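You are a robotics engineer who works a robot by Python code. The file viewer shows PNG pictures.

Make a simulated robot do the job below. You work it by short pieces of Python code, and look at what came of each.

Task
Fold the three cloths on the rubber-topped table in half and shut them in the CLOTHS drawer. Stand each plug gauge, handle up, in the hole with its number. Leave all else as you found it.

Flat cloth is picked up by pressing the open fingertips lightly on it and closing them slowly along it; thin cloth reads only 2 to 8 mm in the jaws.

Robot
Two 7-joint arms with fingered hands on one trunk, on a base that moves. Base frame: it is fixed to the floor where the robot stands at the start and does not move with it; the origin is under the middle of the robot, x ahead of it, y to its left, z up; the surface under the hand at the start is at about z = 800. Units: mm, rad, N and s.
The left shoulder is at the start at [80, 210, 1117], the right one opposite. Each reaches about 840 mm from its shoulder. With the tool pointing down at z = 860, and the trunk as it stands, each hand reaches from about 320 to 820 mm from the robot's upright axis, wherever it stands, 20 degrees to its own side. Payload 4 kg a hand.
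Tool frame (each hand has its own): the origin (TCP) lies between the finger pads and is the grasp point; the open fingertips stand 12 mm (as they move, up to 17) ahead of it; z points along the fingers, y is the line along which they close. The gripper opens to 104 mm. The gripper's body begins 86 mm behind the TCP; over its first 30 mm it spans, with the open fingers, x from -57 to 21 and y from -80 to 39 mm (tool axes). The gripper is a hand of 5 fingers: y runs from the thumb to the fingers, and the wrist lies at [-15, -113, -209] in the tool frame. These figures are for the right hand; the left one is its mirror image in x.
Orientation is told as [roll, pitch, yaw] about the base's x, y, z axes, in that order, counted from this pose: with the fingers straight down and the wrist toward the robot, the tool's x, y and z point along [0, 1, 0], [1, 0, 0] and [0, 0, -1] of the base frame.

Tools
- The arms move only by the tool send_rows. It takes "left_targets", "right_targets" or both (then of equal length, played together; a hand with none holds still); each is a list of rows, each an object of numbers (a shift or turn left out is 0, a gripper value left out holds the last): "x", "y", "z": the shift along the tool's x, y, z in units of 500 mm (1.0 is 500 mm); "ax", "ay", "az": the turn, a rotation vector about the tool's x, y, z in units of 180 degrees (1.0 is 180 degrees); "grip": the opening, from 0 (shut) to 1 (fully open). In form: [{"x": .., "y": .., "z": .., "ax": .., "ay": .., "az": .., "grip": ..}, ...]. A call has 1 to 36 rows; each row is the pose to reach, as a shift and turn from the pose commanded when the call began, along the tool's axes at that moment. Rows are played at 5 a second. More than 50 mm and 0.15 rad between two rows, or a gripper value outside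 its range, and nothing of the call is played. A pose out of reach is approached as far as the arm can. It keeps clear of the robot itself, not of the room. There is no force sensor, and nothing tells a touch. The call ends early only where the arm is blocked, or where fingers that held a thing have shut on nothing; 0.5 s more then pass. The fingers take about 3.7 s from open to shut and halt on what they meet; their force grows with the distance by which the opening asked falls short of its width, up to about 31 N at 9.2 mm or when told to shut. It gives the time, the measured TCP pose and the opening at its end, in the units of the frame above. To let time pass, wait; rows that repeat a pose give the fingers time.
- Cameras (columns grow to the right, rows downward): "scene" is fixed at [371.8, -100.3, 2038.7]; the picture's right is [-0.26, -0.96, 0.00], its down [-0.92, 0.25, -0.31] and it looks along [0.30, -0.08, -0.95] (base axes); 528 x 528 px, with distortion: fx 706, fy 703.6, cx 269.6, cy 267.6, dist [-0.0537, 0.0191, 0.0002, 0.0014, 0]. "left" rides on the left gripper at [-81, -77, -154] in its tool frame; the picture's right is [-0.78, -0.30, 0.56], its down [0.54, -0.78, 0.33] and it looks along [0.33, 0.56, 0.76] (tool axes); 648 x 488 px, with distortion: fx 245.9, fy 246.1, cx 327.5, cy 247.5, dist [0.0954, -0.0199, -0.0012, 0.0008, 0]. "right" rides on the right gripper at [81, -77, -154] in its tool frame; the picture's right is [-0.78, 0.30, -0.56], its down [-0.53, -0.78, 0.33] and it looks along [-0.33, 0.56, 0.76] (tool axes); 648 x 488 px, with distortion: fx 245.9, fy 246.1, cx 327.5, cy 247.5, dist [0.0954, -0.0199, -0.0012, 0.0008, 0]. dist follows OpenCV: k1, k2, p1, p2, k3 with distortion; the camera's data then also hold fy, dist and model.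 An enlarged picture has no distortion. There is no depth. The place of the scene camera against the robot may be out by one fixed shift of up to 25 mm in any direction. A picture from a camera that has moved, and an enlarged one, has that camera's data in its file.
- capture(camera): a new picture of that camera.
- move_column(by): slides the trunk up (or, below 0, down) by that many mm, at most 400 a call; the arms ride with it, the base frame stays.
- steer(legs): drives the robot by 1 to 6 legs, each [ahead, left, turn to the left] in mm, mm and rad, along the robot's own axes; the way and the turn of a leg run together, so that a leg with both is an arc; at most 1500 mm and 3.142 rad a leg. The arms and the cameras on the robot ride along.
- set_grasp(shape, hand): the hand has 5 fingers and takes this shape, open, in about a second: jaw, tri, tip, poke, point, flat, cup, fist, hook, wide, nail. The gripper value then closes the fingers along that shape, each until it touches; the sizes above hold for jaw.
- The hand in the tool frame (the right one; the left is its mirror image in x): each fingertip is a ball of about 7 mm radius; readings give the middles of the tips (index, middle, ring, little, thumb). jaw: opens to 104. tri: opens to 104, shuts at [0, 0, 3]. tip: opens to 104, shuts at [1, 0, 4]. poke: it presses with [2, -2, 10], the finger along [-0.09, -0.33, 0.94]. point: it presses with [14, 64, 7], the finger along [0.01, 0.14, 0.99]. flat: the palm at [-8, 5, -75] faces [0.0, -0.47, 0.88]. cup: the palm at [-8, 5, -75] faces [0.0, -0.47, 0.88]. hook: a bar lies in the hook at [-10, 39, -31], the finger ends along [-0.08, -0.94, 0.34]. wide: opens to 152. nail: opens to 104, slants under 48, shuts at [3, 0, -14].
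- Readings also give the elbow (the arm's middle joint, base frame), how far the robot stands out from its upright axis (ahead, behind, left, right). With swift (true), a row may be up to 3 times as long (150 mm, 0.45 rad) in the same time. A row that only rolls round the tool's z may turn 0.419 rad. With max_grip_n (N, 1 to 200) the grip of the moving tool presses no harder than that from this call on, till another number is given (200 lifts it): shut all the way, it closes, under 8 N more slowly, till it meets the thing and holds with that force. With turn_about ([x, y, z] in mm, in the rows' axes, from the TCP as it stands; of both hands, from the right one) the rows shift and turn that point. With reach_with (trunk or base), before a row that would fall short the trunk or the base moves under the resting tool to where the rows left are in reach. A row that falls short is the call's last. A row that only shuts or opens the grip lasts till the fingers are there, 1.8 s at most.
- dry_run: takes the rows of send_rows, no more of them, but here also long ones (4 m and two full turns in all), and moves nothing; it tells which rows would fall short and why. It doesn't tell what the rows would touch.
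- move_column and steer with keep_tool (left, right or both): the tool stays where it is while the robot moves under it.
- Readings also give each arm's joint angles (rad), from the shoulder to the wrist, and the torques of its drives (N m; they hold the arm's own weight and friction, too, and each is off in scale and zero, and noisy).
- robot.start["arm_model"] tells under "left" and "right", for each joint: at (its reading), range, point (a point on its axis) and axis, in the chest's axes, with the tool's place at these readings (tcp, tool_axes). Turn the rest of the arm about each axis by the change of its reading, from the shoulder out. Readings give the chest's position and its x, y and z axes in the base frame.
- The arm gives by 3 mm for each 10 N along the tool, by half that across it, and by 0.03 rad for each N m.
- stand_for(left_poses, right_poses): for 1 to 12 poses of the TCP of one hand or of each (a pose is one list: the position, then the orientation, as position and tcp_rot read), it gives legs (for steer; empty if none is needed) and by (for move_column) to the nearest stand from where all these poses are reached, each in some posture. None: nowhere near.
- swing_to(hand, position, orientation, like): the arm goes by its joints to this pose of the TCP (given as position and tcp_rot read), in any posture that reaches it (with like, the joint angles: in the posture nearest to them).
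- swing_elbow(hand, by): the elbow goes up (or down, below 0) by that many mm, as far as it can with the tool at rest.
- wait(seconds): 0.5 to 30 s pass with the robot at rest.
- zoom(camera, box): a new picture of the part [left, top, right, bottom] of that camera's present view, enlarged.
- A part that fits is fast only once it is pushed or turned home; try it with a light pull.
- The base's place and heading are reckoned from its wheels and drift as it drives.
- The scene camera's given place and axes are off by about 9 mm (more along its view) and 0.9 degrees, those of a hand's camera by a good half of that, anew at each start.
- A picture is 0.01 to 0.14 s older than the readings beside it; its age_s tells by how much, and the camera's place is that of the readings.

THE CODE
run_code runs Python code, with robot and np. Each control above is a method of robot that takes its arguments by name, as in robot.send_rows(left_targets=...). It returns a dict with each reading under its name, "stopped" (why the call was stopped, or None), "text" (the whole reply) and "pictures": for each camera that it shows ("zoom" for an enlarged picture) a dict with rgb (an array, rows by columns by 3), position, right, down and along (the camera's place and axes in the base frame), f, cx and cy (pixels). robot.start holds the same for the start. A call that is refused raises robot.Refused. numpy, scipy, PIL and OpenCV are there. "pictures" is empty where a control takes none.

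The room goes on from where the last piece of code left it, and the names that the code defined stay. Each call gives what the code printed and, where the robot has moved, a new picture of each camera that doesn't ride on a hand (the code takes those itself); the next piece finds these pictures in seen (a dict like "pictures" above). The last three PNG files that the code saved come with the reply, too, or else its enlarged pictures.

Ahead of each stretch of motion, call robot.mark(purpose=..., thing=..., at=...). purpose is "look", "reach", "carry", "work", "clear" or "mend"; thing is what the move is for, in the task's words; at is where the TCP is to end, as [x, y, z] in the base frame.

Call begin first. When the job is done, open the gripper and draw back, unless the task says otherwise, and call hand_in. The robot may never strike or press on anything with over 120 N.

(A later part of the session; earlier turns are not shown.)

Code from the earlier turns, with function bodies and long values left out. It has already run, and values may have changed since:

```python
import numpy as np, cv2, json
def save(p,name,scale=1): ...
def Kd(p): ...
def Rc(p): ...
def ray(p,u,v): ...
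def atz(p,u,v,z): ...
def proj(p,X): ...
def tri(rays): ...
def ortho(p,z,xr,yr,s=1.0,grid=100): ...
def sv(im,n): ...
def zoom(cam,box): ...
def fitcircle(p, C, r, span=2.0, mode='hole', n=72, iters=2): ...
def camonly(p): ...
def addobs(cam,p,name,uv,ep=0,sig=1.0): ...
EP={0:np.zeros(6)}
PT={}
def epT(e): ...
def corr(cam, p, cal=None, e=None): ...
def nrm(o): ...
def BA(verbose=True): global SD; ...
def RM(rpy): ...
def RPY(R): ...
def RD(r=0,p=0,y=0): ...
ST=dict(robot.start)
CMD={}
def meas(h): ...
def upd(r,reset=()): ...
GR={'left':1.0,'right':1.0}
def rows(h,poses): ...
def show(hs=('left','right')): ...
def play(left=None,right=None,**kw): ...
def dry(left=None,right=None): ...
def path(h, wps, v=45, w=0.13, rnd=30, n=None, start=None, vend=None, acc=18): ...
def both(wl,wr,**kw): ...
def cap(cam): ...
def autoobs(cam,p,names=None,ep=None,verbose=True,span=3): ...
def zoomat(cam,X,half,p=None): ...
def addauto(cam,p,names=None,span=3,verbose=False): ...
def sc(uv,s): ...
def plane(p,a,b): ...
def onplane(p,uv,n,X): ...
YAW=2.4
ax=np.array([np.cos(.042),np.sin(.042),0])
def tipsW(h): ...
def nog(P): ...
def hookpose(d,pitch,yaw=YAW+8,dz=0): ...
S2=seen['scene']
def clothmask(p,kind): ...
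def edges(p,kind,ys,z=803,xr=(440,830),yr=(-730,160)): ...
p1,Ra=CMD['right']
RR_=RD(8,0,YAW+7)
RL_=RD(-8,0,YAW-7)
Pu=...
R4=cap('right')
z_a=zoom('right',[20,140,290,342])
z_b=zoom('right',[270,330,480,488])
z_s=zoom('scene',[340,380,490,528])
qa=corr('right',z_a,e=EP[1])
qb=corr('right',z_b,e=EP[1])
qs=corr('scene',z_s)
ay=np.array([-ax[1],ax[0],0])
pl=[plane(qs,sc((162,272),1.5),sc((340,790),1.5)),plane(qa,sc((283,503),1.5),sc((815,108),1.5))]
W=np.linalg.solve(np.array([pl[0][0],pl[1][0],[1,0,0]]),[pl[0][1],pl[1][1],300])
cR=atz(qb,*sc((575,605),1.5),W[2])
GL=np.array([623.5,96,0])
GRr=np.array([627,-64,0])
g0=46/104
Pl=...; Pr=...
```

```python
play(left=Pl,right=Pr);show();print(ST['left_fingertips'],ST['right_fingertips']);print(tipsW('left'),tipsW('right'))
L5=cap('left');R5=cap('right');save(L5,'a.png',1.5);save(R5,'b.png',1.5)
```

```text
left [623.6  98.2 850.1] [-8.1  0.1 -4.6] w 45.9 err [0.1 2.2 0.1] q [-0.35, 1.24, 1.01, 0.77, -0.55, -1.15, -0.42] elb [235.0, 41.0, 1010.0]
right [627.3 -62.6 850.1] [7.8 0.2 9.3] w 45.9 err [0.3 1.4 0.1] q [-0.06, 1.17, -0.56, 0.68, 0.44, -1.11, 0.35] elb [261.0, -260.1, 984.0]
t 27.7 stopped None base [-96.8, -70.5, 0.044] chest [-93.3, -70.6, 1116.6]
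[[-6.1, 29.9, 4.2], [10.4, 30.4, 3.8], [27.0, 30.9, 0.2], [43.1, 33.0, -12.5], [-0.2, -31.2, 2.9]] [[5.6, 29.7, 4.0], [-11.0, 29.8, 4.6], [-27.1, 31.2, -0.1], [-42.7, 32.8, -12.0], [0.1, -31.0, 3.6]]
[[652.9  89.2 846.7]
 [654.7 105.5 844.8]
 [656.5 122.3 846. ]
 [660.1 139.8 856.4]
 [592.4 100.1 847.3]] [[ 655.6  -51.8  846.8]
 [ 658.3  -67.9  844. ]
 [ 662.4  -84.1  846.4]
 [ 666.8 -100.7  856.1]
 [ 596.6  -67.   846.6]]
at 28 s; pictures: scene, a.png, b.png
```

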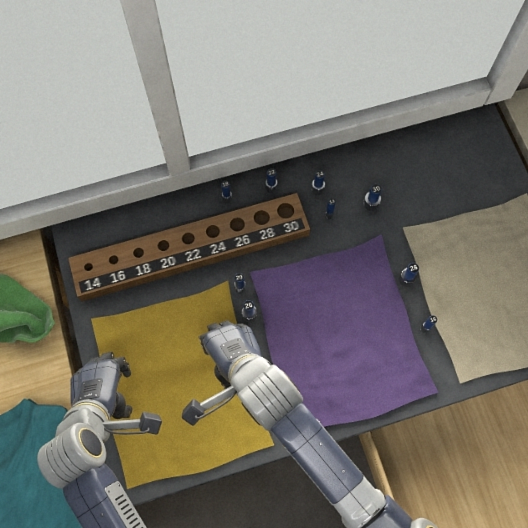

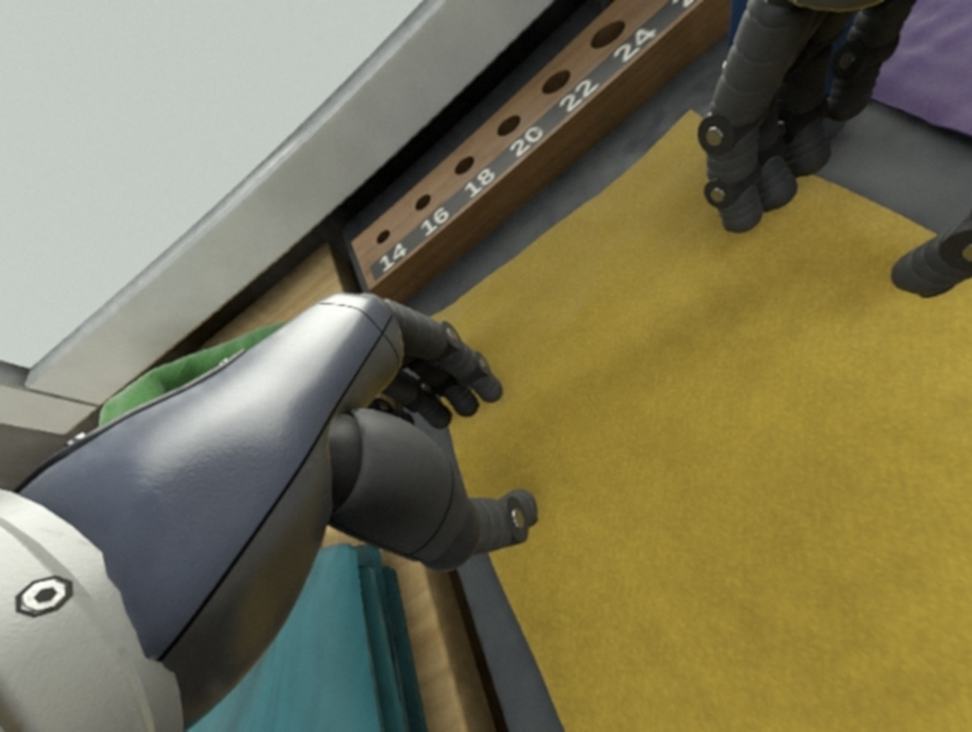

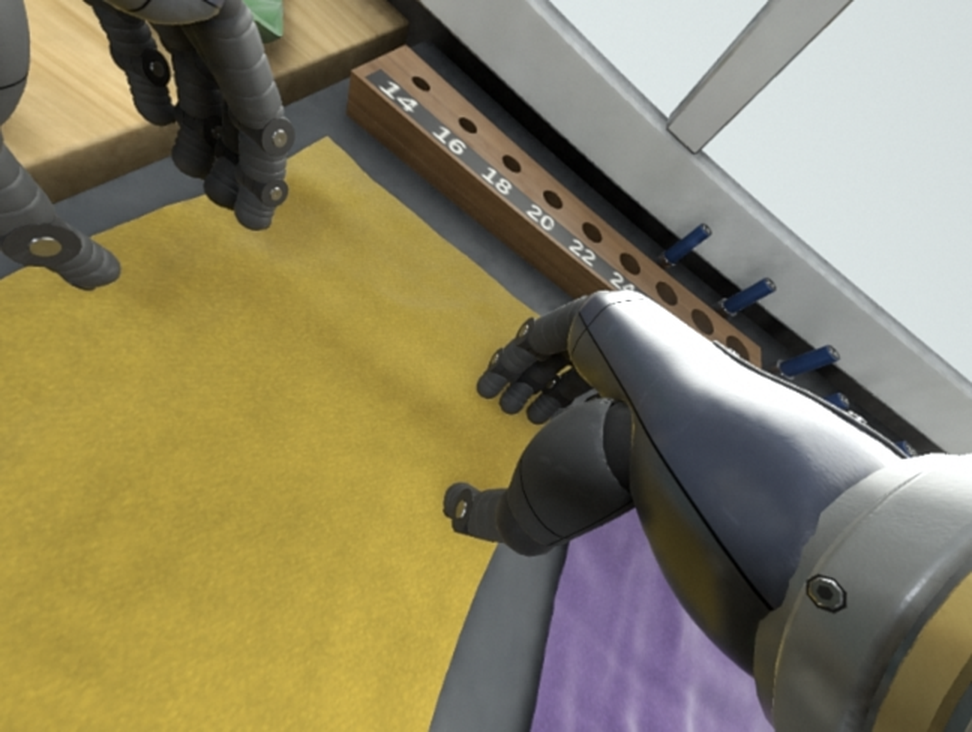

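```python
zl=zoom('left',[225,70,385,190]);zl2=zoom('left',[330,0,490,120]);zr=zoom('right',[210,15,390,150]);zr2=zoom('right',[350,110,570,275])
for cam,p in (('left',zl),('left',zl2),('right',zr),('right',zr2)): print(addauto(cam,p,span=4,verbose=True))
sv(np.hstack([zl['rgb'],zl2['rgb']]),'a.png');sv(np.hstack([zr['rgb'],zr2['rgb']]),'b.png')
BA()
for n in ('pNR','eNL','bNRb','h14','h30','yFR'): print(n,PT[n],SD[n])
```

```text
left h14 [ 0.6 -0.6] 15.3 1.0 True
left h16 [ 0.7 -0.9] 17.35 1.0 True
left h18 [ 0.7 -1.3] 19.36 1.0 True
left h20 [ 0.8 -1.6] 21.35 1.0 True
['h14', 'h16', 'h18', 'h20']
left h20 [ 0.7 -1.6] 21.36 1.0 True
left h22 [ 0.8 -2. ] 23.36 1.0 True
left h24 [ 0.9 -2.4] 25.37 1.0 True
['h20', 'h22', 'h24']
right h14 [ 1.7 -2.2] 15.38 0.99 True
right h16 [ 1.8 -2.7] 17.47 1.0 True
right h18 [ 1.8 -3.1] 19.36 0.97 True
right h20 [ 1.9 -3.5] 21.38 0.99 True
['h14', 'h16', 'h18', 'h20']
right g14 [ 0.9 -1.4] 15.77 0.22 False
right g18 [ 4.2 -4.7] 11.72 0.44 False
right g20 [-0.5  2.7] 12.44 0.32 False
right g22 [0.  0.2] 18.36 0.19 False
right g24 [4.5 1.4] 14.46 0.22 False
right g26 [-1.8 -0.2] 13.71 0.32 False
right h20 [ 1.8 -3.4] 21.36 0.96 True
right h22 [ 2.  -3.9] 23.39 0.88 True
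right h24 [ 2.2 -4.3] 25.44 0.85 True
right h26 [ 2.1 -4.7] 27.51 0.83 True
right h28 [ 2.1 -5.3] 29.53 0.83 True
right h30 [ 0.4 -4.4] 34.54 0.31 False
['h20', 'h22', 'h24', 'h26', 'h28']
rms mm 0.4 worst [('left', 'dBL', 1, np.float64(2.3)), ('left', 'pFL', 1, np.float64(1.7)), ('right', 'bNRb', 1, np.float64(1.4)), ('right', 'bNR', 0, np.float64(1.3)), ('right', 'bNRb', 0, np.float64(1.1))]
scene [-19.6   1.7  25.4] [-0.88, 0.07, 0.46] sd [4.1 5.5 1.2]
left [-0.2  0.8  9. ] [0.12, 0.58, -0.44] sd [1.6 1.3 1.2]
right [1.1 0.3 1.7] [-0.05, -0.35, -0.21] sd [1.6 1.3 1.1]
ep 1 [-0.1 -0.6 -0.1] [0.02, 0.01, -0.01]
pNR [ 493.  -412.9  804.9] [1.3 1.9 2. ]
eNL [ 498.1 -455.5  802.5] [1.3 1.9 2.1]
bNRb [ 830.2 -278.3  800.6] [1.4 1.7 1.3]
h14 [861.1 122.1 831.8] [1.5 1.7 1.2]
h30 [ 876.5 -245.8  831.8] [1.3 1.7 1.2]
yFR [ 783.4 -113.1  800.8] [1.4 1.7 1.4]
at 28 s; pictures: a.png, b.png
```

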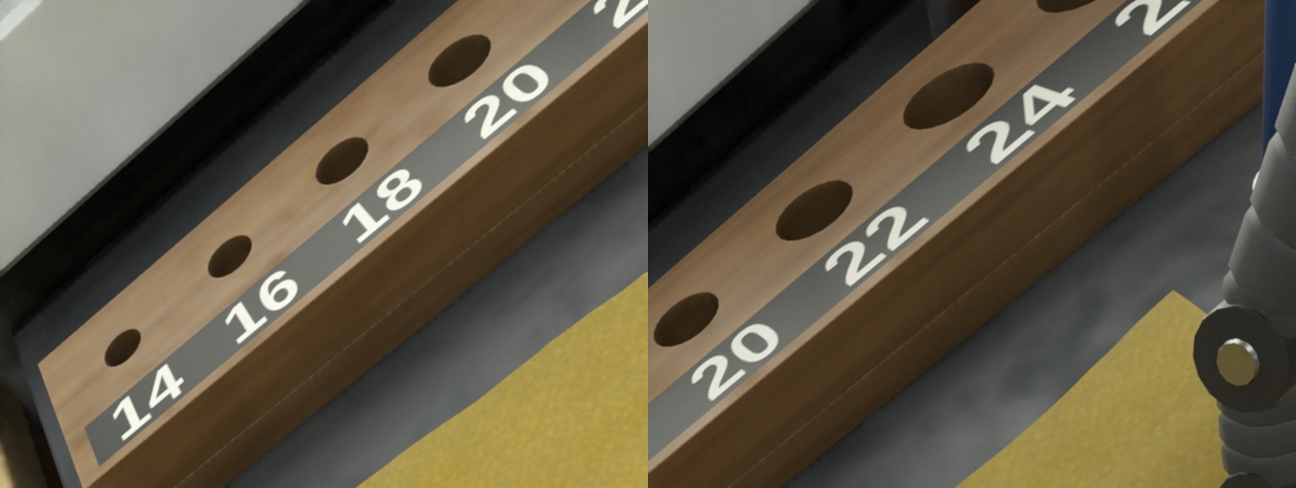

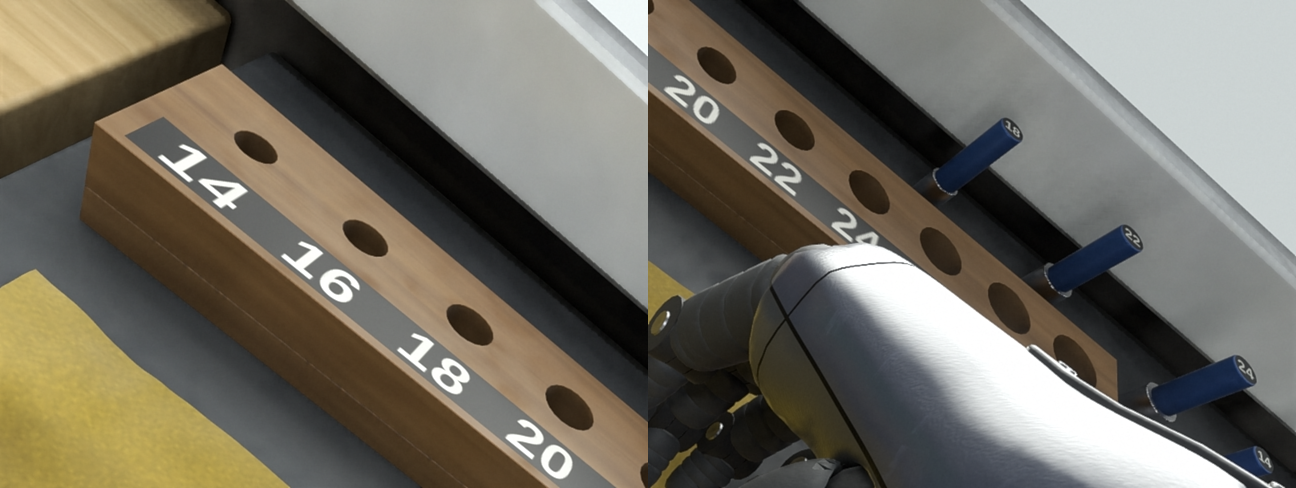

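```python
RR_=RD(8,2,YAW+7);RL_=RD(-8,2,YAW-7)
m,o=edges(corr('scene',S2),'y',(135,95,55,15,-25,-65,-105));print({a:float(b[2]) for a,b in o.items()})
GL=np.array([624.5,95,0]);GRr=np.array([627,-65,0])
Pl,Pr=both([(GL+[0,0,811],RL_,None)],[(GRr+[0,0,811],RR_,None)],v=14,acc=8,vend=3)
play(left=Pl,right=Pr);show();print(ST['left_fingertips'],ST['right_fingertips']);print(tipsW('left'),tipsW('right'))
print(ST['left_joint torques'],ST['right_joint torques'])
def look2(half=110,off=(0,0,0)):
    ims=[]
    for h in ('left','right'):
        p=cap(h);ims.append(zoomat(h,meas(h)[0]+off,half,p)['rgb'])
    return np.hstack(ims)
sv(look2(),'a.png')
```

```text
{135: 655.5, 95: 623.5, 55: 622.5, 15: 621.0, -25: 624.5, -65: 626.0, -105: 631.0}
left [625.3  96.3 813.8] [-7.8  1.8 -4.7] w 45.9 err [0.8 1.3 2.8] q [-0.32, 1.21, 1.0, 0.66, -0.55, -1.08, -0.39] elb [235.0, 52.0, 1001.1]
right [627.8 -63.8 814.2] [8.  1.4 9.3] w 45.9 err [0.8 1.2 3.2] q [-0.08, 1.15, -0.55, 0.59, 0.45, -1.03, 0.32] elb [258.0, -255.0, 978.0]
t 29.4 stopped None base [-96.8, -70.6, 0.044] chest [-94.5, -70.9, 1116.7]
[[-6.1, 29.9, 4.2], [10.6, 29.7, 3.0], [27.0, 30.9, 0.2], [43.1, 33.0, -12.5], [-0.2, -31.2, 2.9]] [[5.6, 29.7, 4.0], [-10.6, 28.8, 3.0], [-27.1, 31.2, -0.1], [-42.7, 32.8, -12.0], [0.1, -31.0, 3.6]]
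[[654.4  87.3 809.5]
 [655.6 103.9 808.5]
 [658.2 120.4 809. ]
 [662.  137.8 819.3]
 [594.1  98.3 811.9]] [[ 656.   -53.   810.3]
 [ 657.7  -69.1  809.1]
 [ 662.8  -85.3  809.8]
 [ 667.4 -101.9  819.3]
 [ 597.   -68.2  811.4]]
[0.91, 13.42, -1.8, 3.3, 0.03, 0.34, 0.06] [0.55, 14.3, 1.01, 3.82, 0.08, 0.31, 0.06]
at 29 s; pictures: scene, a.png
```

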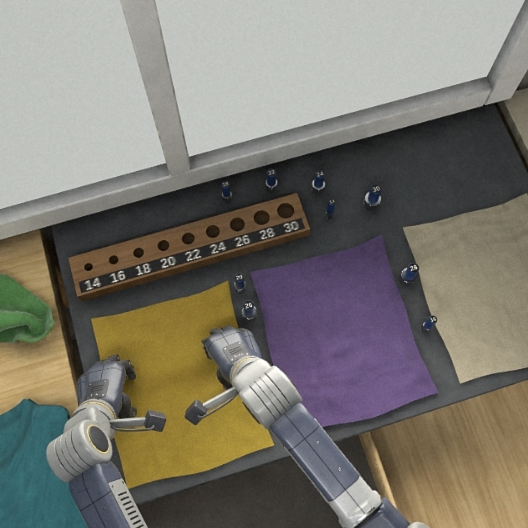

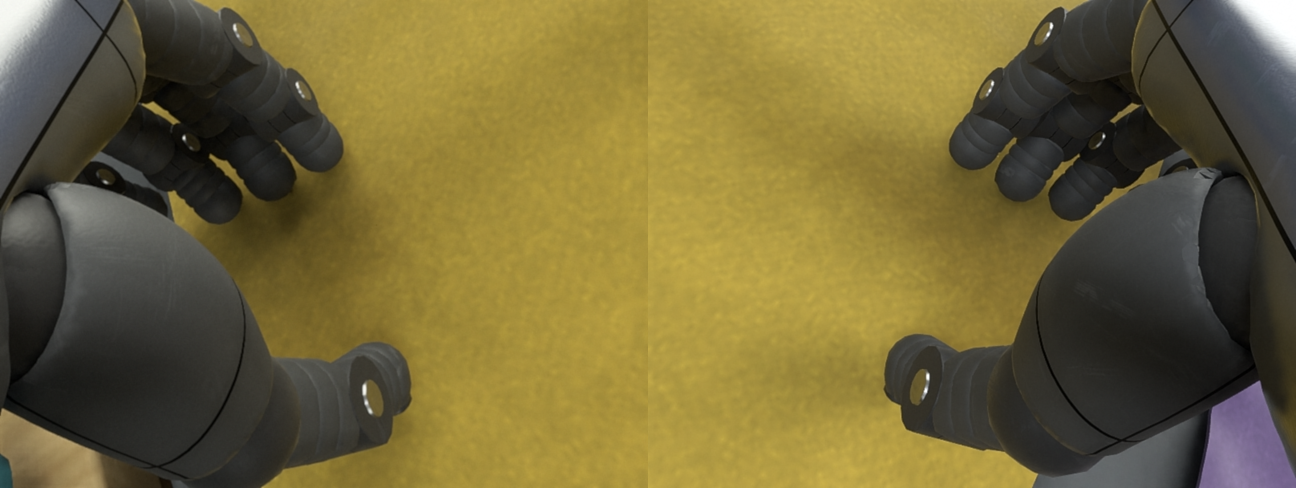

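```python
RR_=RD(8,-3,YAW+7);RL_=RD(-8,-3,YAW-7)
robot.mark(purpose='work',thing='yellow cloth',at=[626,15,811])
def closing(p,R,w0=46,n=12):
    return [(p,R,w0/104),(p,R,w0/104)]+[(p,R,w0/104*(1-(i+1)/n)) for i in range(n)]+[(p,R,0)]*2
play(left=closing(GL+[0,0,810.5],RL_),right=closing(GRr+[0,0,810.5],RR_));show();print(ST['left_fingertips'],ST['right_fingertips'])
sv(look2(150),'a.png');save(zoom('scene',[70,260,310,500]),'b.png',1.5)
```

```text
STOPPED stopped in row 4 (right hand): the held thing left the tool; the commanded pose is now the measured one
t: 31.8
left_position: [626.6, 97.6, 814.3]
left_tcp_rot: [-0.141, -0.051, -0.075]
left_grip_width: 38.4
left_shape: jaw
left_fingertips: [[-6.0, 26.1, 4.2], [10.5, 27.0, 4.2], [26.6, 27.0, -0.4], [43.0, 29.1, -13.6], [0.0, -29.7, 3.0]]
left_joint angles: [-0.367, 1.159, 1.025, 0.782, -0.476, -1.037, -0.464]
left_joint torques: [0.27, 14.22, -2.58, 4.05, 0.19, 0.22, -0.03]
left_elbow: [225.0, 41.0, 988.0]
right_position: [628.8, -63.4, 814.2]
right_tcp_rot: [0.14, -0.054, 0.164]
right_grip_width: 37.5
right_shape: jaw
right_fingertips: [[6.0, 25.3, 3.3], [-9.8, 28.1, 4.8], [-26.4, 27.3, 0.0], 
left [626.6  97.6 814.3] [-8.1 -2.9 -4.3] w 38.4 err [0. 0. 0.] q [-0.37, 1.16, 1.02, 0.78, -0.48, -1.04, -0.46] elb [225.0, 41.0, 988.0]
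right [628.8 -63.4 814.2] [ 8.  -3.1  9.4] w 37.5 err [0. 0. 0.] q [-0.04, 1.08, -0.6, 0.71, 0.43, -0.98, 0.36] elb [249.0, -268.0, 962.0]
t 31.8 stopped stopped in row 4 (right hand): the held thing left the tool; the commanded pose is now the measured one base [-96.7, -70.5, 0.044] chest [-93.4, -70.6, 1117.2]
[[-6.0, 26.1, 4.2], [10.5, 27.0, 4.2], [26.6, 27.0, -0.4], [43.0, 29.1, -13.6], [0.0, -29.7, 3.0]] [[6.0, 25.3, 3.3], [-9.8, 28.1, 4.8], [-26.4, 27.3, 0.0], [-43.4, 28.0, -11.9], [0.4, -27.6, 3.8]]
at 32 s; pictures: scene, a.png, b.png
```

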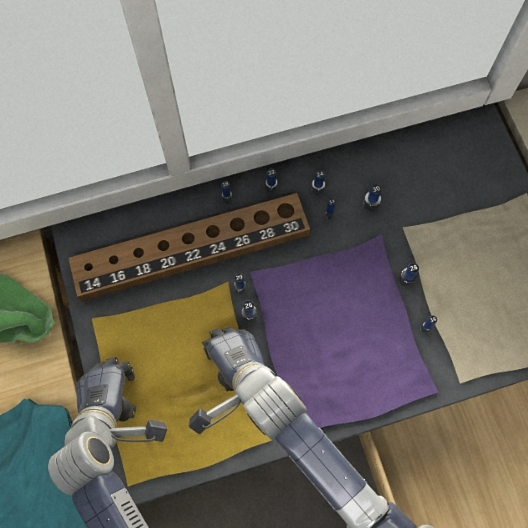

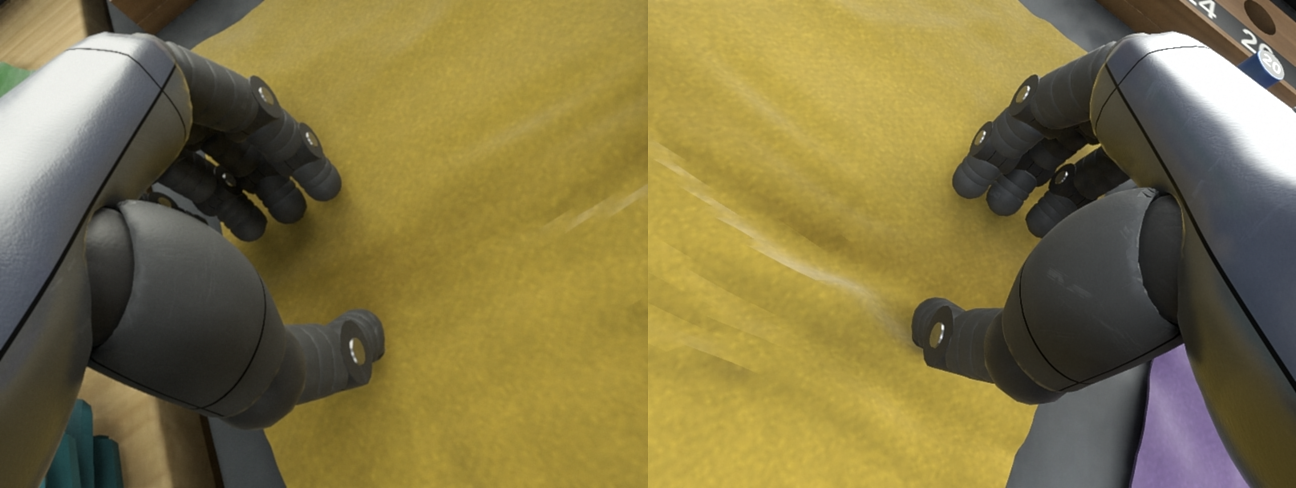

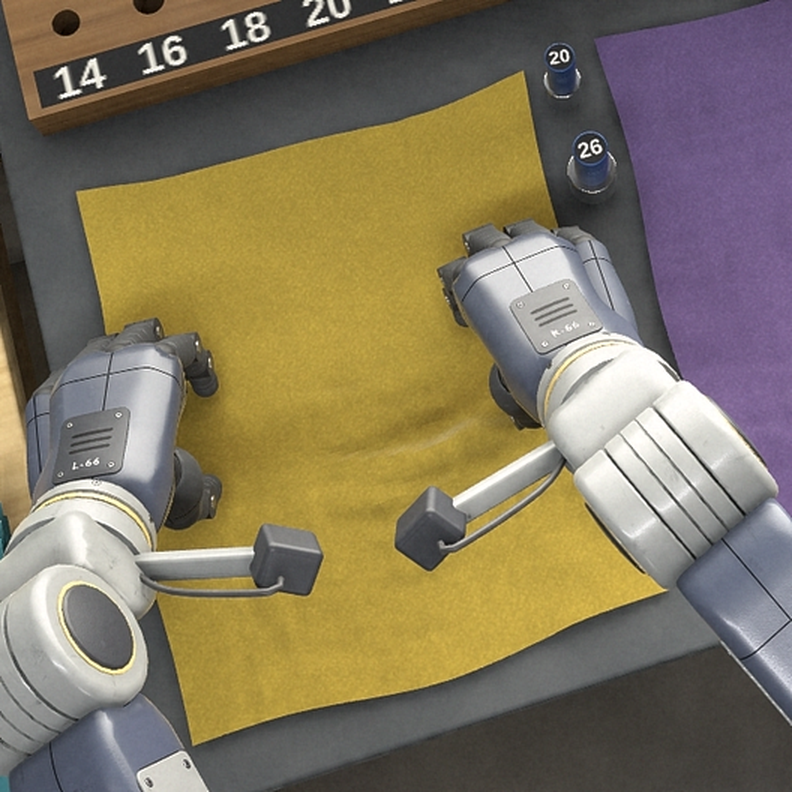

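```python
def closeon(pl,pr,Rl,Rr,step=3.6,tries=4):
    for t in range(tries):
        w0=min(ST['left_grip_width'],ST['right_grip_width']); n=max(int(w0/step),1)
        gs=[w0/104*(1-(i+1)/n) for i in range(n)]+[0,0]
        r=play(left=[(pl,Rl,g) for g in gs],right=[(pr,Rr,g) for g in gs])
        if not r['stopped']: break
    return r
closeon(GL+[1,1,811.5],GRr+[1,1,811.5],RL_,RR_);show();print(ST['left_fingertips'],ST['right_fingertips'])
sv(look2(150),'a.png');save(zoom('scene',[70,260,310,500]),'b.png',1.5)
```

```text
STOPPED stopped in row 10 (left hand): the held thing left the tool; the commanded pose is now the measured one
t: 38.6
left_position: [624.3, 96.6, 812.6]
left_tcp_rot: [-0.138, -0.054, -0.077]
left_grip_width: 0.0
left_shape: jaw
left_fingertips: [[-7.4, 3.7, 3.8], [9.0, 2.9, 2.6], [27.5, -0.4, -0.4], [42.5, 2.2, -11.6], [-1.1, 7.3, 0.6]]
left_joint angles: [-0.375, 1.15, 1.026, 0.792, -0.473, -1.033, -0.468]
left_joint torques: [0.8, 13.79, -2.38, 3.83, 0.19, 0.37, 0.03]
left_elbow: [222.0, 39.0, 985.0]
right_position: [626.9, -64.6, 812.6]
right_tcp_rot: [0.138, -0.054, 0.164]
right_grip_width: 0.0
right_shape: jaw
right_fingertips: [[7.7, 1.8, 3.8], [-11.2, 4.8, 3.3], [-27.0, 1.8, -1.7], [-42.0, 1.
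left [624.9  96.5 812.5] [-7.9 -3.1 -4.3] w 0.0 err [-0.6  0.5  1. ] q [-0.37, 1.15, 1.02, 0.78, -0.48, -1.03, -0.46] elb [223.0, 40.0, 986.0]
right [627.3 -64.5 812.5] [ 7.9 -3.1  9.4] w 0.0 err [-0.7 -0.5  1. ] q [-0.04, 1.08, -0.6, 0.71, 0.43, -0.98, 0.36] elb [248.0, -268.0, 961.0]
t 39.8 stopped None base [-96.9, -70.6, 0.044] chest [-95.1, -70.9, 1117.3]
[[-7.4, 3.7, 3.8], [9.0, 2.9, 2.6], [27.5, -0.4, -0.4], [42.5, 2.2, -11.6], [-1.1, 7.3, 0.6]] [[7.7, 1.8, 3.8], [-11.2, 4.8, 3.3], [-26.7, -1.9, -1.6], [-42.0, 1.7, -12.1], [-2.0, 2.8, 0.9]]
at 40 s; pictures: scene, a.png, b.png
```

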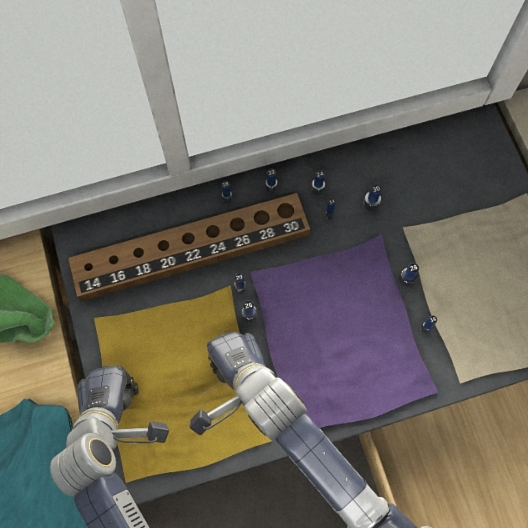

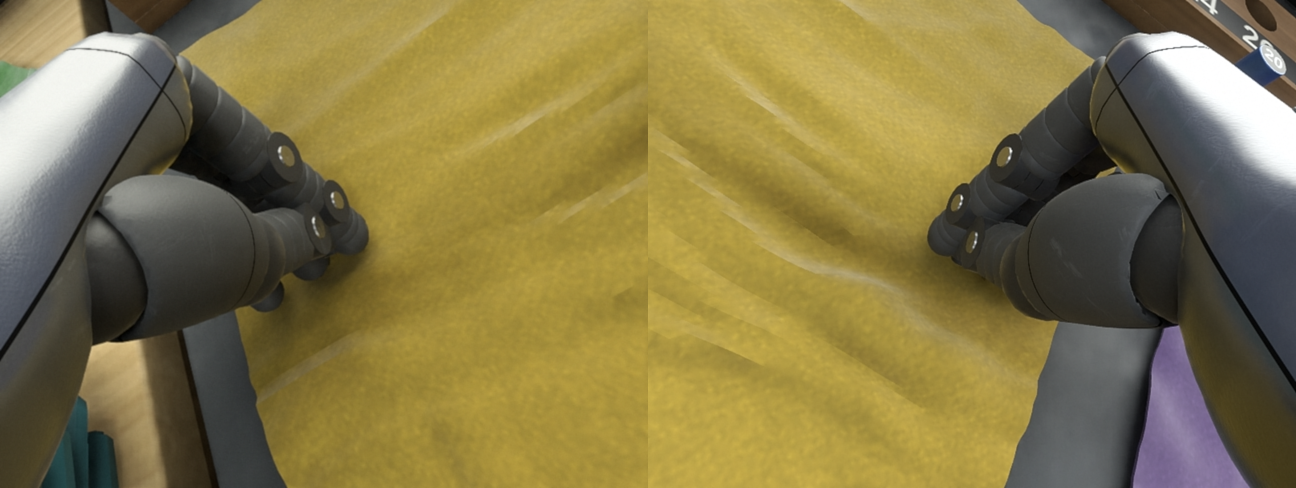

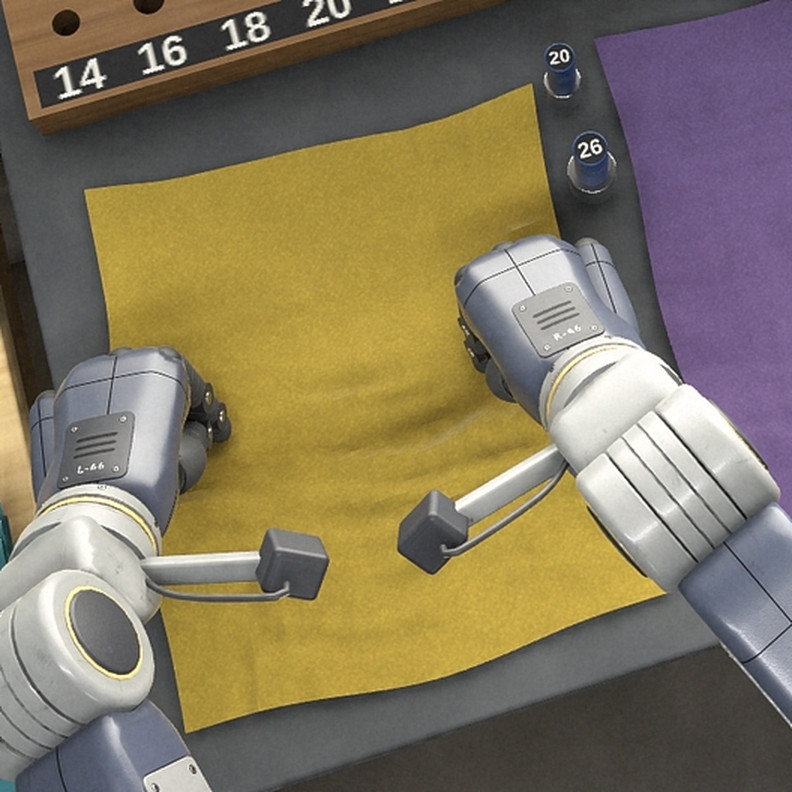

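```python
zs=zoom('scene',[70,260,310,500]);Y1=zs
m,o=edges(corr('scene',zs),'y',(125,95,55,15,-25,-65,-100));print({a:tuple(map(float,b)) for a,b in o.items()})
m,o=edges(corr('scene',S2),'y',(125,95,55,15,-25,-65,-100));print({a:tuple(map(float,b)) for a,b in o.items()})
Lp=cap('left');Rp=cap('right')
a=zoomat('left',meas('right')[0],70,Lp);b=zoomat('right',meas('left')[0],70,Rp)
sv(np.hstack([a['rgb'],b['rgb']]),'a.png')
a=zoomat('left',meas('left')[0],55,Lp);b=zoomat('right',meas('right')[0],55,Rp)
sv(np.hstack([a['rgb'],b['rgb']]),'b.png');save(Rp,'c.png',1.5)
```

```text
{125: (485.0, 773.0, 629.0), 95: (486.0, 768.0, 627.0), 55: (482.0, 767.0, 624.5), 15: (479.0, 766.0, 622.5), -25: (481.0, 764.0, 622.5), -65: (486.0, 763.0, 624.5), -100: (489.0, 768.0, 628.5)}
{125: (477.0, 772.0, 624.5), 95: (478.0, 769.0, 623.5), 55: (476.0, 769.0, 622.5), 15: (472.0, 770.0, 621.0), -25: (480.0, 769.0, 624.5), -65: (481.0, 771.0, 626.0), -100: (483.0, 777.0, 630.0)}
at 43 s; pictures: a.png, b.png, c.png
```

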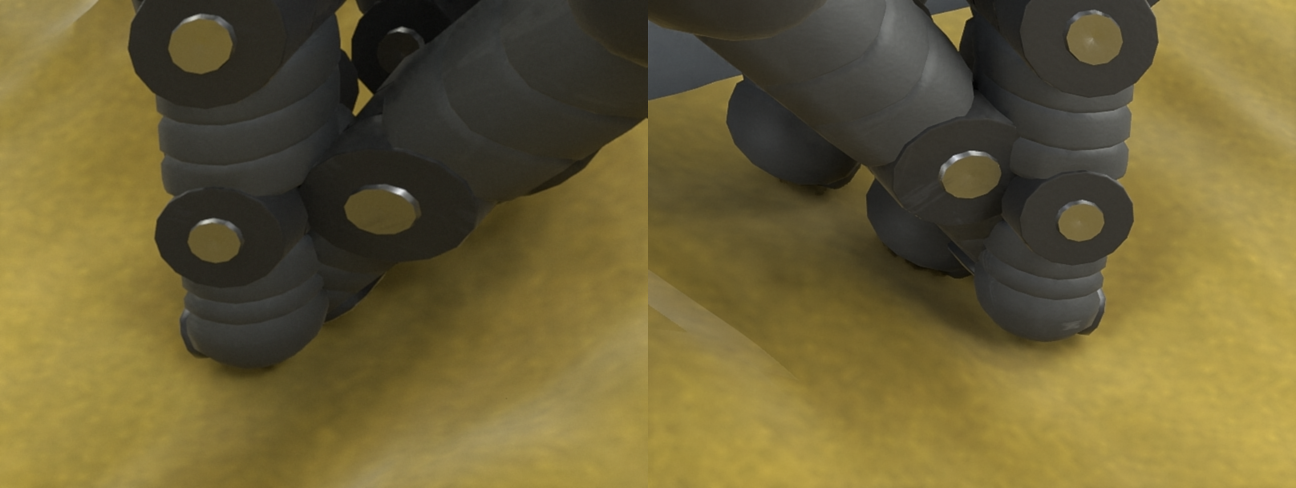

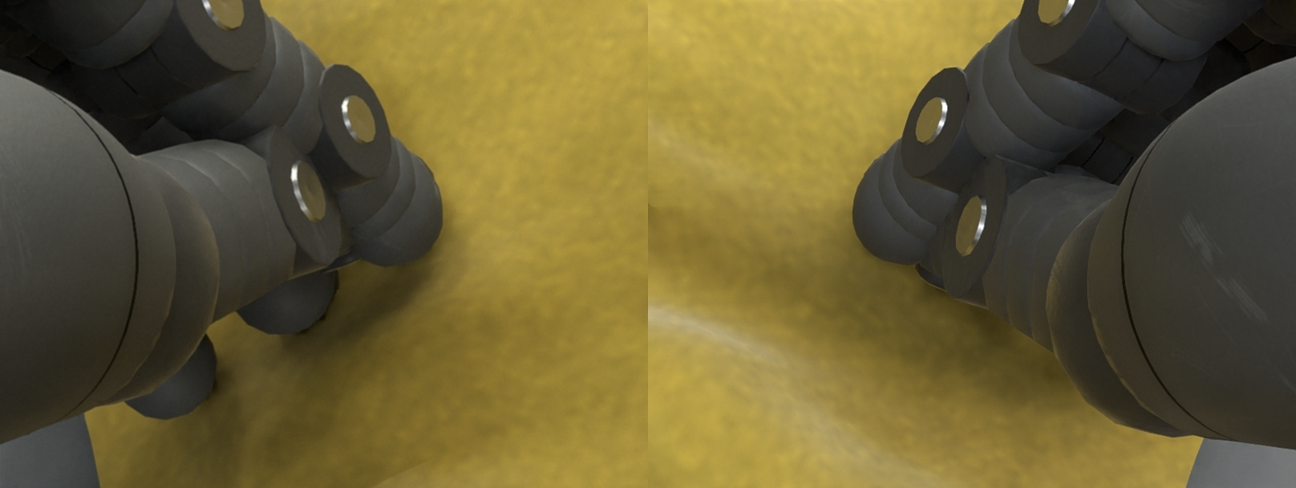

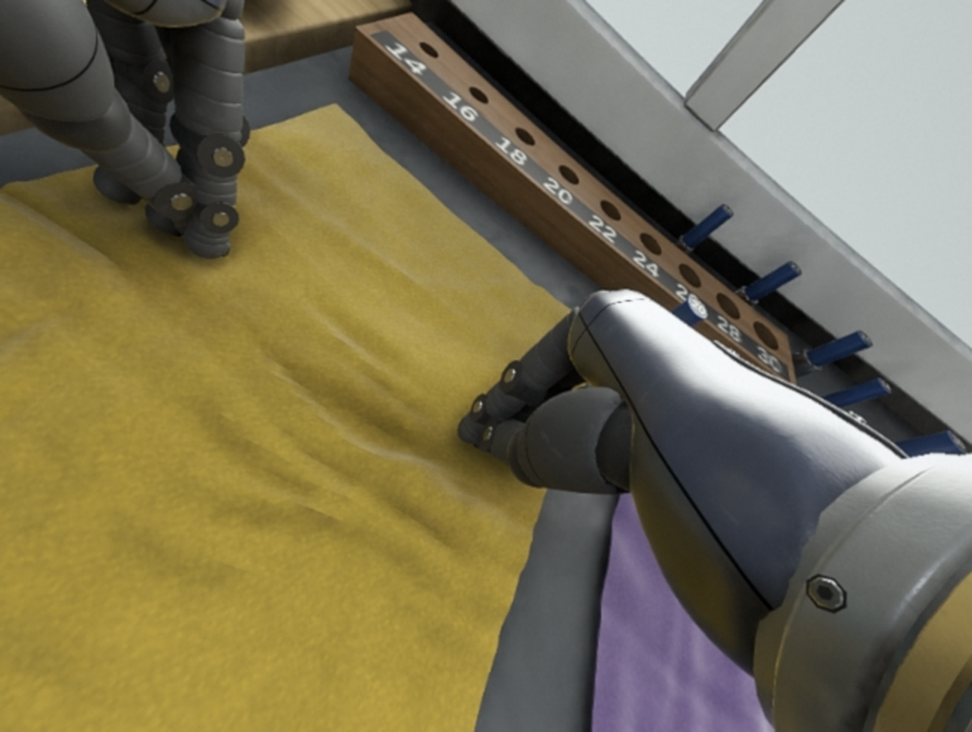

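```python
def Rpair(pitch,roll=4,toe=8): return RD(-roll,pitch,YAW-toe),RD(roll,pitch,YAW+toe)
def pit(w): return -np.degrees(np.arctan(2.2/(w+14)))
GL=np.array([625.5,98,0]);GRr=np.array([625,-66,0]);W0=72;ZP=809
Rl,Rr=Rpair(pit(W0))
print(dry(left=[(GL+[0,0,822],Rl,None)],right=[(GRr+[0,0,822],Rr,None)])['text'])
robot.mark(purpose='mend',thing='yellow cloth',at=[625,16,ZP])
GR['left']=GR['right']=0
def seq(G,h,R):
    p0,R0_=CMD[h]
    s=[(p0+[0,0,7],R0_,0.0)]+path(h,[(G+[0,0,824],R,W0/104)],n=3,start=(p0+[0,0,7],R0_,W0/104))+[(G+[0,0,824],R,W0/104)]
    return s
play(left=seq(GL,'left',Rl),right=seq(GRr,'right',Rr));show()
if min(ST['left_grip_width'],ST['right_grip_width'])<W0-4: upd(robot.wait(seconds=0.6))
play(left=[(GL+[0,0,z],Rl,None) for z in (818,813,810,ZP)],right=[(GRr+[0,0,z],Rr,None) for z in (818,813,810,ZP)]);show();print(tipsW('left'),tipsW('right'))
```

```text
every row is in reach
left fingertips at the last pose, as now bent (base frame): [[628.0, 90.0, 818.0], [630.0, 107.0, 818.0], [628.0, 126.0, 820.0], [632.0, 142.0, 831.0], [634.0, 97.0, 822.0]]
right fingertips at the last pose, as now bent (base frame): [[626.0, -58.0, 818.0], [632.0, -75.0, 818.0], [626.0, -92.0, 823.0], [635.0, -108.0, 831.0], [629.0, -67.0, 820.0]]
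left [626.1  98.2 823.5] [-4.  -1.7 -5.4] w 73.1 err [ 0.6  0.2 -0.5] q [-0.38, 1.18, 0.98, 0.78, -0.54, -1.06, -0.44] elb [225.0, 39.0, 991.0]
right [625.6 -66.3 822.9] [ 4.1 -1.4 10.3] w 71.1 err [ 0.6 -0.3 -1.1] q [-0.05, 1.12, -0.62, 0.7, 0.4, -1.05, 0.36] elb [254.0, -264.0, 972.0]
t 46.6 stopped None base [-96.8, -70.5, 0.044] chest [-93.4, -70.6, 1117.3]
left [626.3  98.6 812.8] [-4.  -1.5 -5.3] w 73.1 err [0.8 0.6 3.8] q [-0.36, 1.16, 0.97, 0.74, -0.53, -1.03, -0.43] elb [225.0, 43.0, 988.0]
right [625.7 -65.8 812.4] [ 4.2 -1.4 10.3] w 71.1 err [0.7 0.2 3.4] q [-0.06, 1.11, -0.62, 0.67, 0.4, -1.02, 0.35] elb [253.0, -261.0, 970.0]
t 47.8 stopped None base [-96.8, -70.5, 0.044] chest [-95.0, -70.9, 1117.5]
[[669.1  89.  810.3]
 [670.6 104.5 810.5]
 [672.3 122.  812.1]
 [675.1 137.6 823.8]
 [582.5 102.8 808. ]] [[ 666.2  -51.9  809.7]
 [ 669.9  -68.2  808.4]
 [ 673.4  -85.   811.6]
 [ 677.7 -101.   822.7]
 [ 581.3  -73.6  808.2]]
at 48 s; pictures: scene
```

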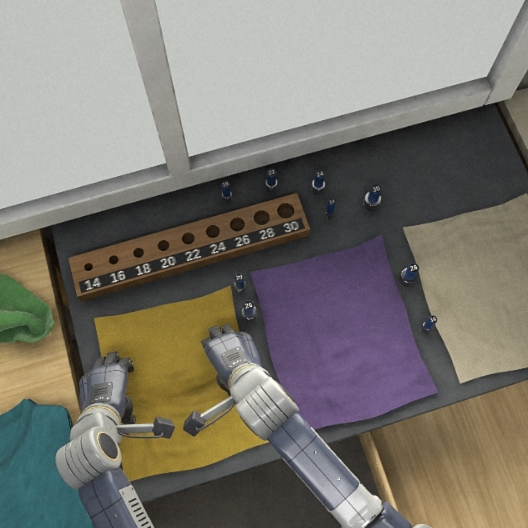

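```python
print(ST['left_fingertips'],ST['right_fingertips'])
ws=np.linspace(72,30,12)[1:]
pp=np.linspace(-0.6,-2.0,len(ws))
play(left=[(GL+[0,0,ZP-0.05*i],Rpair(p)[0],w/104) for i,(w,p) in enumerate(zip(ws,pp))],right=[(GRr+[0,0,ZP-0.05*i],Rpair(p)[1],w/104) for i,(w,p) in enumerate(zip(ws,pp))]);show()
print(ST['left_fingertips'],ST['right_fingertips']);print(tipsW('left'),tipsW('right'))
def cross(half=70):
    Lp=cap('left');Rp=cap('right')
    a=zoomat('left',meas('right')[0],half,Lp);b=zoomat('right',meas('left')[0],half,Rp)
    return np.hstack([a['rgb'],b['rgb']])
sv(np.vstack([cross(90),look2(110)]),'a.png');Y2=zoom('scene',[70,260,310,500]);save(Y2,'b.png',1.5)
m,o=edges(corr('scene',Y2),'y',(125,95,55,15,-25,-65,-100));print({a:tuple(map(float,b)) for a,b in o.items()})
```

```text
[[-5.4, 43.4, 4.0], [10.2, 43.5, 2.7], [27.6, 43.6, -0.1], [42.5, 45.3, -12.8], [0.4, -44.1, 3.6]] [[6.1, 42.2, 4.2], [-10.6, 42.9, 4.3], [-27.5, 43.5, -0.2], [-43.2, 45.1, -12.4], [0.1, -45.2, 3.1]]
left [627.4  98.2 811.2] [-4.  -2.4 -5.6] w 16.2 err [1.9 0.2 2.7] q [-0.37, 1.15, 0.98, 0.76, -0.51, -1.02, -0.45] elb [223.0, 41.0, 985.0]
right [626.6 -65.5 811.1] [ 4.  -2.6 10.7] w 21.8 err [1.6 0.5 2.6] q [-0.05, 1.09, -0.62, 0.7, 0.39, -1.0, 0.36] elb [251.0, -264.0, 965.0]
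t 50.5 stopped None base [-96.8, -70.5, 0.044] chest [-94.1, -70.8, 1117.4]
[[-5.8, 13.5, 2.4], [10.4, 12.6, 2.6], [28.1, 16.4, 1.0], [42.9, 15.1, -11.6], [-1.4, -7.2, -0.3]] [[5.9, 13.9, 2.9], [-11.5, 19.1, 3.4], [-28.2, 14.5, -0.4], [-43.1, 17.2, -11.9], [1.0, -6.9, -0.1]]
[[640.3  90.9 809.8]
 [641.1 107.1 808.4]
 [646.6 124.4 808.9]
 [646.3 140.2 820.4]
 [620.1  97.5 811.3]] [[ 639.2  -56.9  809.2]
 [ 647.6  -73.   807.8]
 [ 646.1  -90.5  810.2]
 [ 651.2 -105.4  820.7]
 [ 619.6  -65.8  811. ]]
{125: (698.0, 759.0, 728.5), 95: (684.0, 755.0, 719.5), 55: (614.0, 754.0, 684.0), 15: (610.0, 754.0, 682.0), -25: (620.0, 752.0, 686.0), -65: (693.0, 751.0, 722.0), -100: (688.0, 755.0, 721.5)}
at 52 s; pictures: scene, a.png, b.png
```

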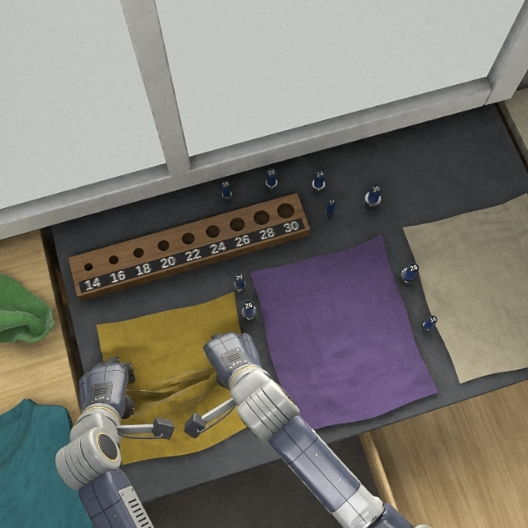

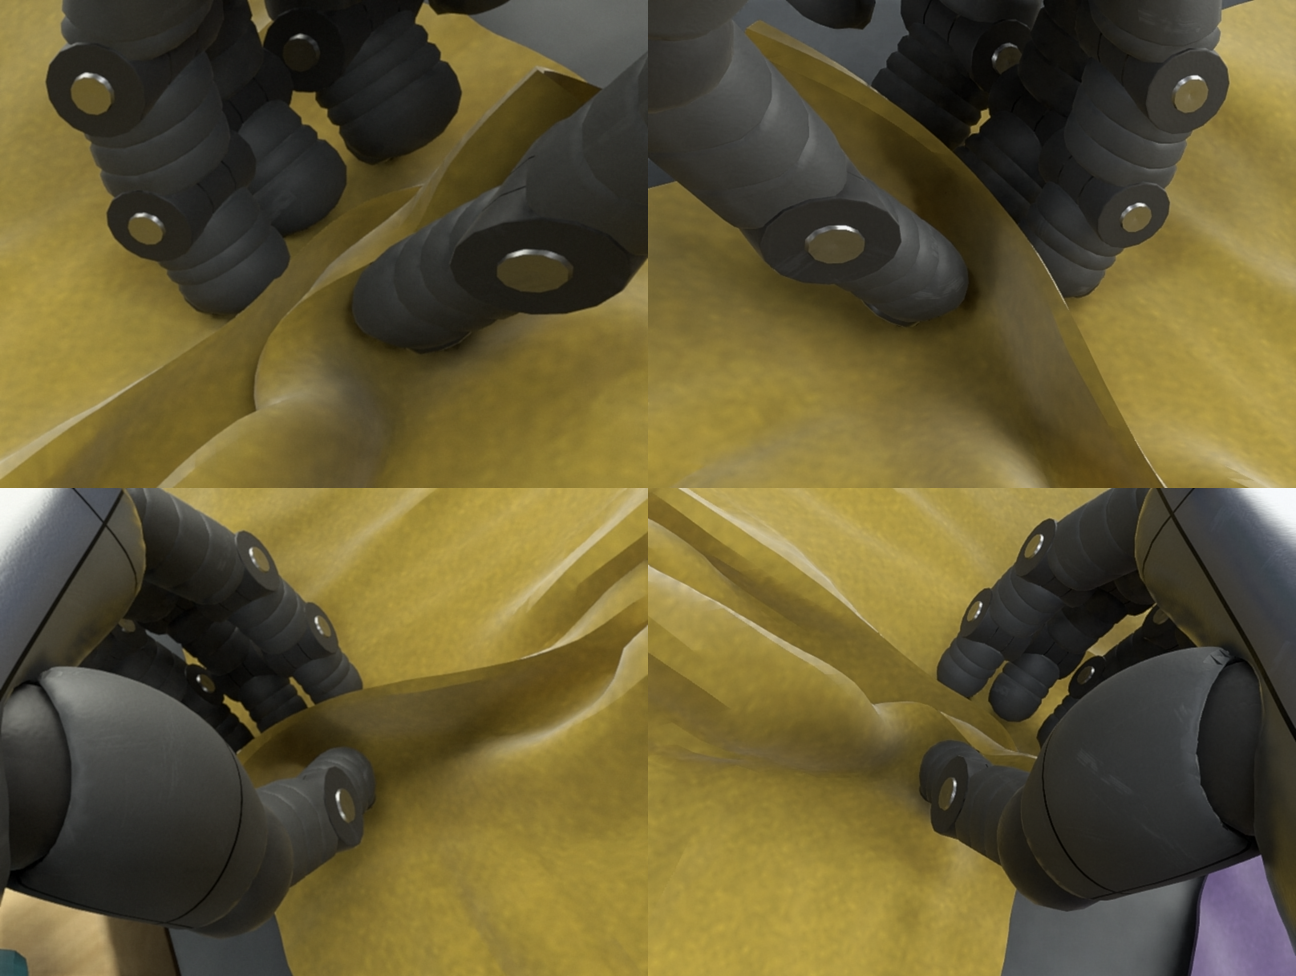

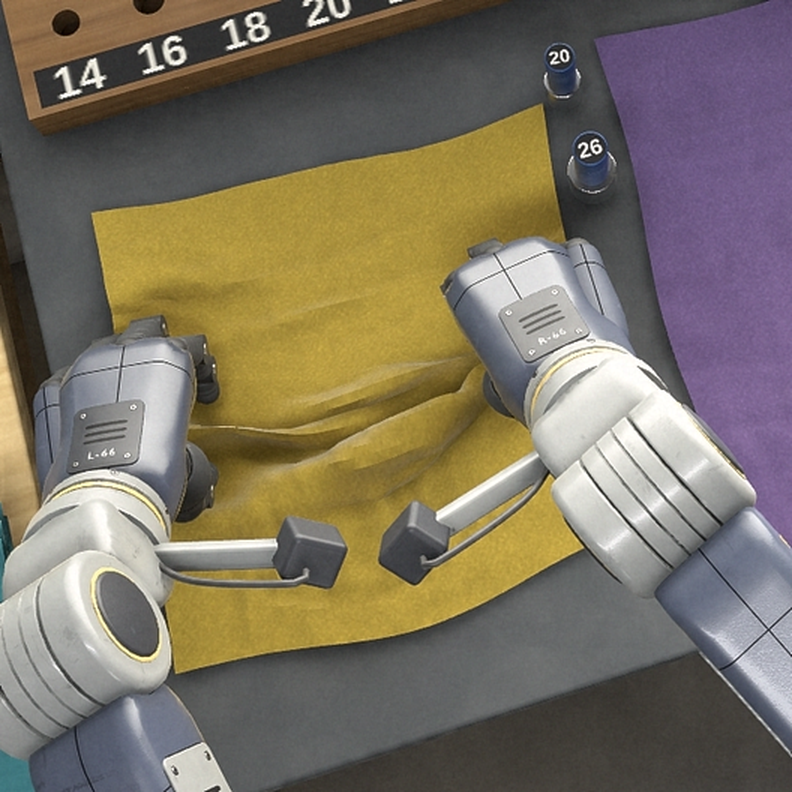

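```python
robot.mark(purpose='work',thing='yellow cloth',at=[625,16,845])
ws=[22,16,10,4,0,0,0];pp=np.linspace(-2.5,-5,len(ws))
zz=ZP-0.5+np.array([0,0,0,0,0.2,0.5,1])
play(left=[(GL+[0,0,z],Rpair(p)[0],w/104) for z,w,p in zip(zz,ws,pp)],right=[(GRr+[0,0,z],Rpair(p)[1],w/104) for z,w,p in zip(zz,ws,pp)]);show()
print(ST['left_fingertips'],ST['right_fingertips'])
Rl,Rr=Rpair(-5)
if not ST['stopped']:
    play(left=[(GL+[0,0,z],Rl,0) for z in (814,822,832,842,848)],right=[(GRr+[0,0,z],Rr,0) for z in (814,822,832,842,848)]);show()
    print(ST['left_fingertips'],ST['right_fingertips'])
sv(np.vstack([cross(110),look2(110)]),'a.png');Y3=zoom('scene',[70,260,310,500]);save(Y3,'b.png',1.5)
```

```text
left [625.   98.  813.9] [-4.  -5.  -5.3] w 5.6 err [-0.5  0.   4.4] q [-0.4, 1.12, 0.99, 0.83, -0.47, -1.0, -0.48] elb [216.0, 35.0, 977.0]
right [624.9 -66.6 811.1] [ 4.  -5.4 10.4] w 9.2 err [-0.1 -0.6  1.6] q [-0.03, 1.05, -0.63, 0.76, 0.35, -0.97, 0.39] elb [244.0, -270.0, 954.0]
t 53.5 stopped None base [-96.9, -70.6, 0.044] chest [-95.9, -71.1, 1117.3]
[[-5.6, 4.1, 3.7], [11.1, 2.2, 4.0], [27.4, 3.2, 0.8], [42.9, 2.9, -11.3], [-1.0, -22.5, 2.5]] [[7.7, 14.2, 4.2], [-9.4, 13.0, 2.2], [-28.4, 9.6, 0.3], [-42.0, 11.2, -11.7], [2.4, -0.3, -1.3]]
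left [626.   96.1 847.5] [-4.2 -5.2 -5.4] w 0.0 err [ 0.5 -1.9 -0.5] q [-0.41, 1.16, 0.96, 0.88, -0.48, -1.08, -0.47] elb [220.0, 30.0, 988.0]
right [625.4 -65.3 847.6] [ 4.1 -5.1 10.4] w 5.9 err [ 0.4  0.7 -0.4] q [-0.02, 1.09, -0.62, 0.82, 0.36, -1.07, 0.38] elb [251.0, -270.0, 965.0]
t 55.0 stopped None base [-96.8, -70.6, 0.044] chest [-93.5, -70.8, 1117.3]
[[-6.3, 0.1, 3.1], [9.8, -1.7, 2.5], [27.6, -0.8, 1.8], [42.2, 1.7, -12.4], [-1.9, -11.6, 2.6]] [[2.5, 12.0, 3.0], [-12.5, 14.0, 4.5], [-28.5, 6.9, 0.1], [-43.3, 7.8, -12.2], [-5.5, 4.1, -3.4]]
at 56 s; pictures: scene, a.png, b.png
```

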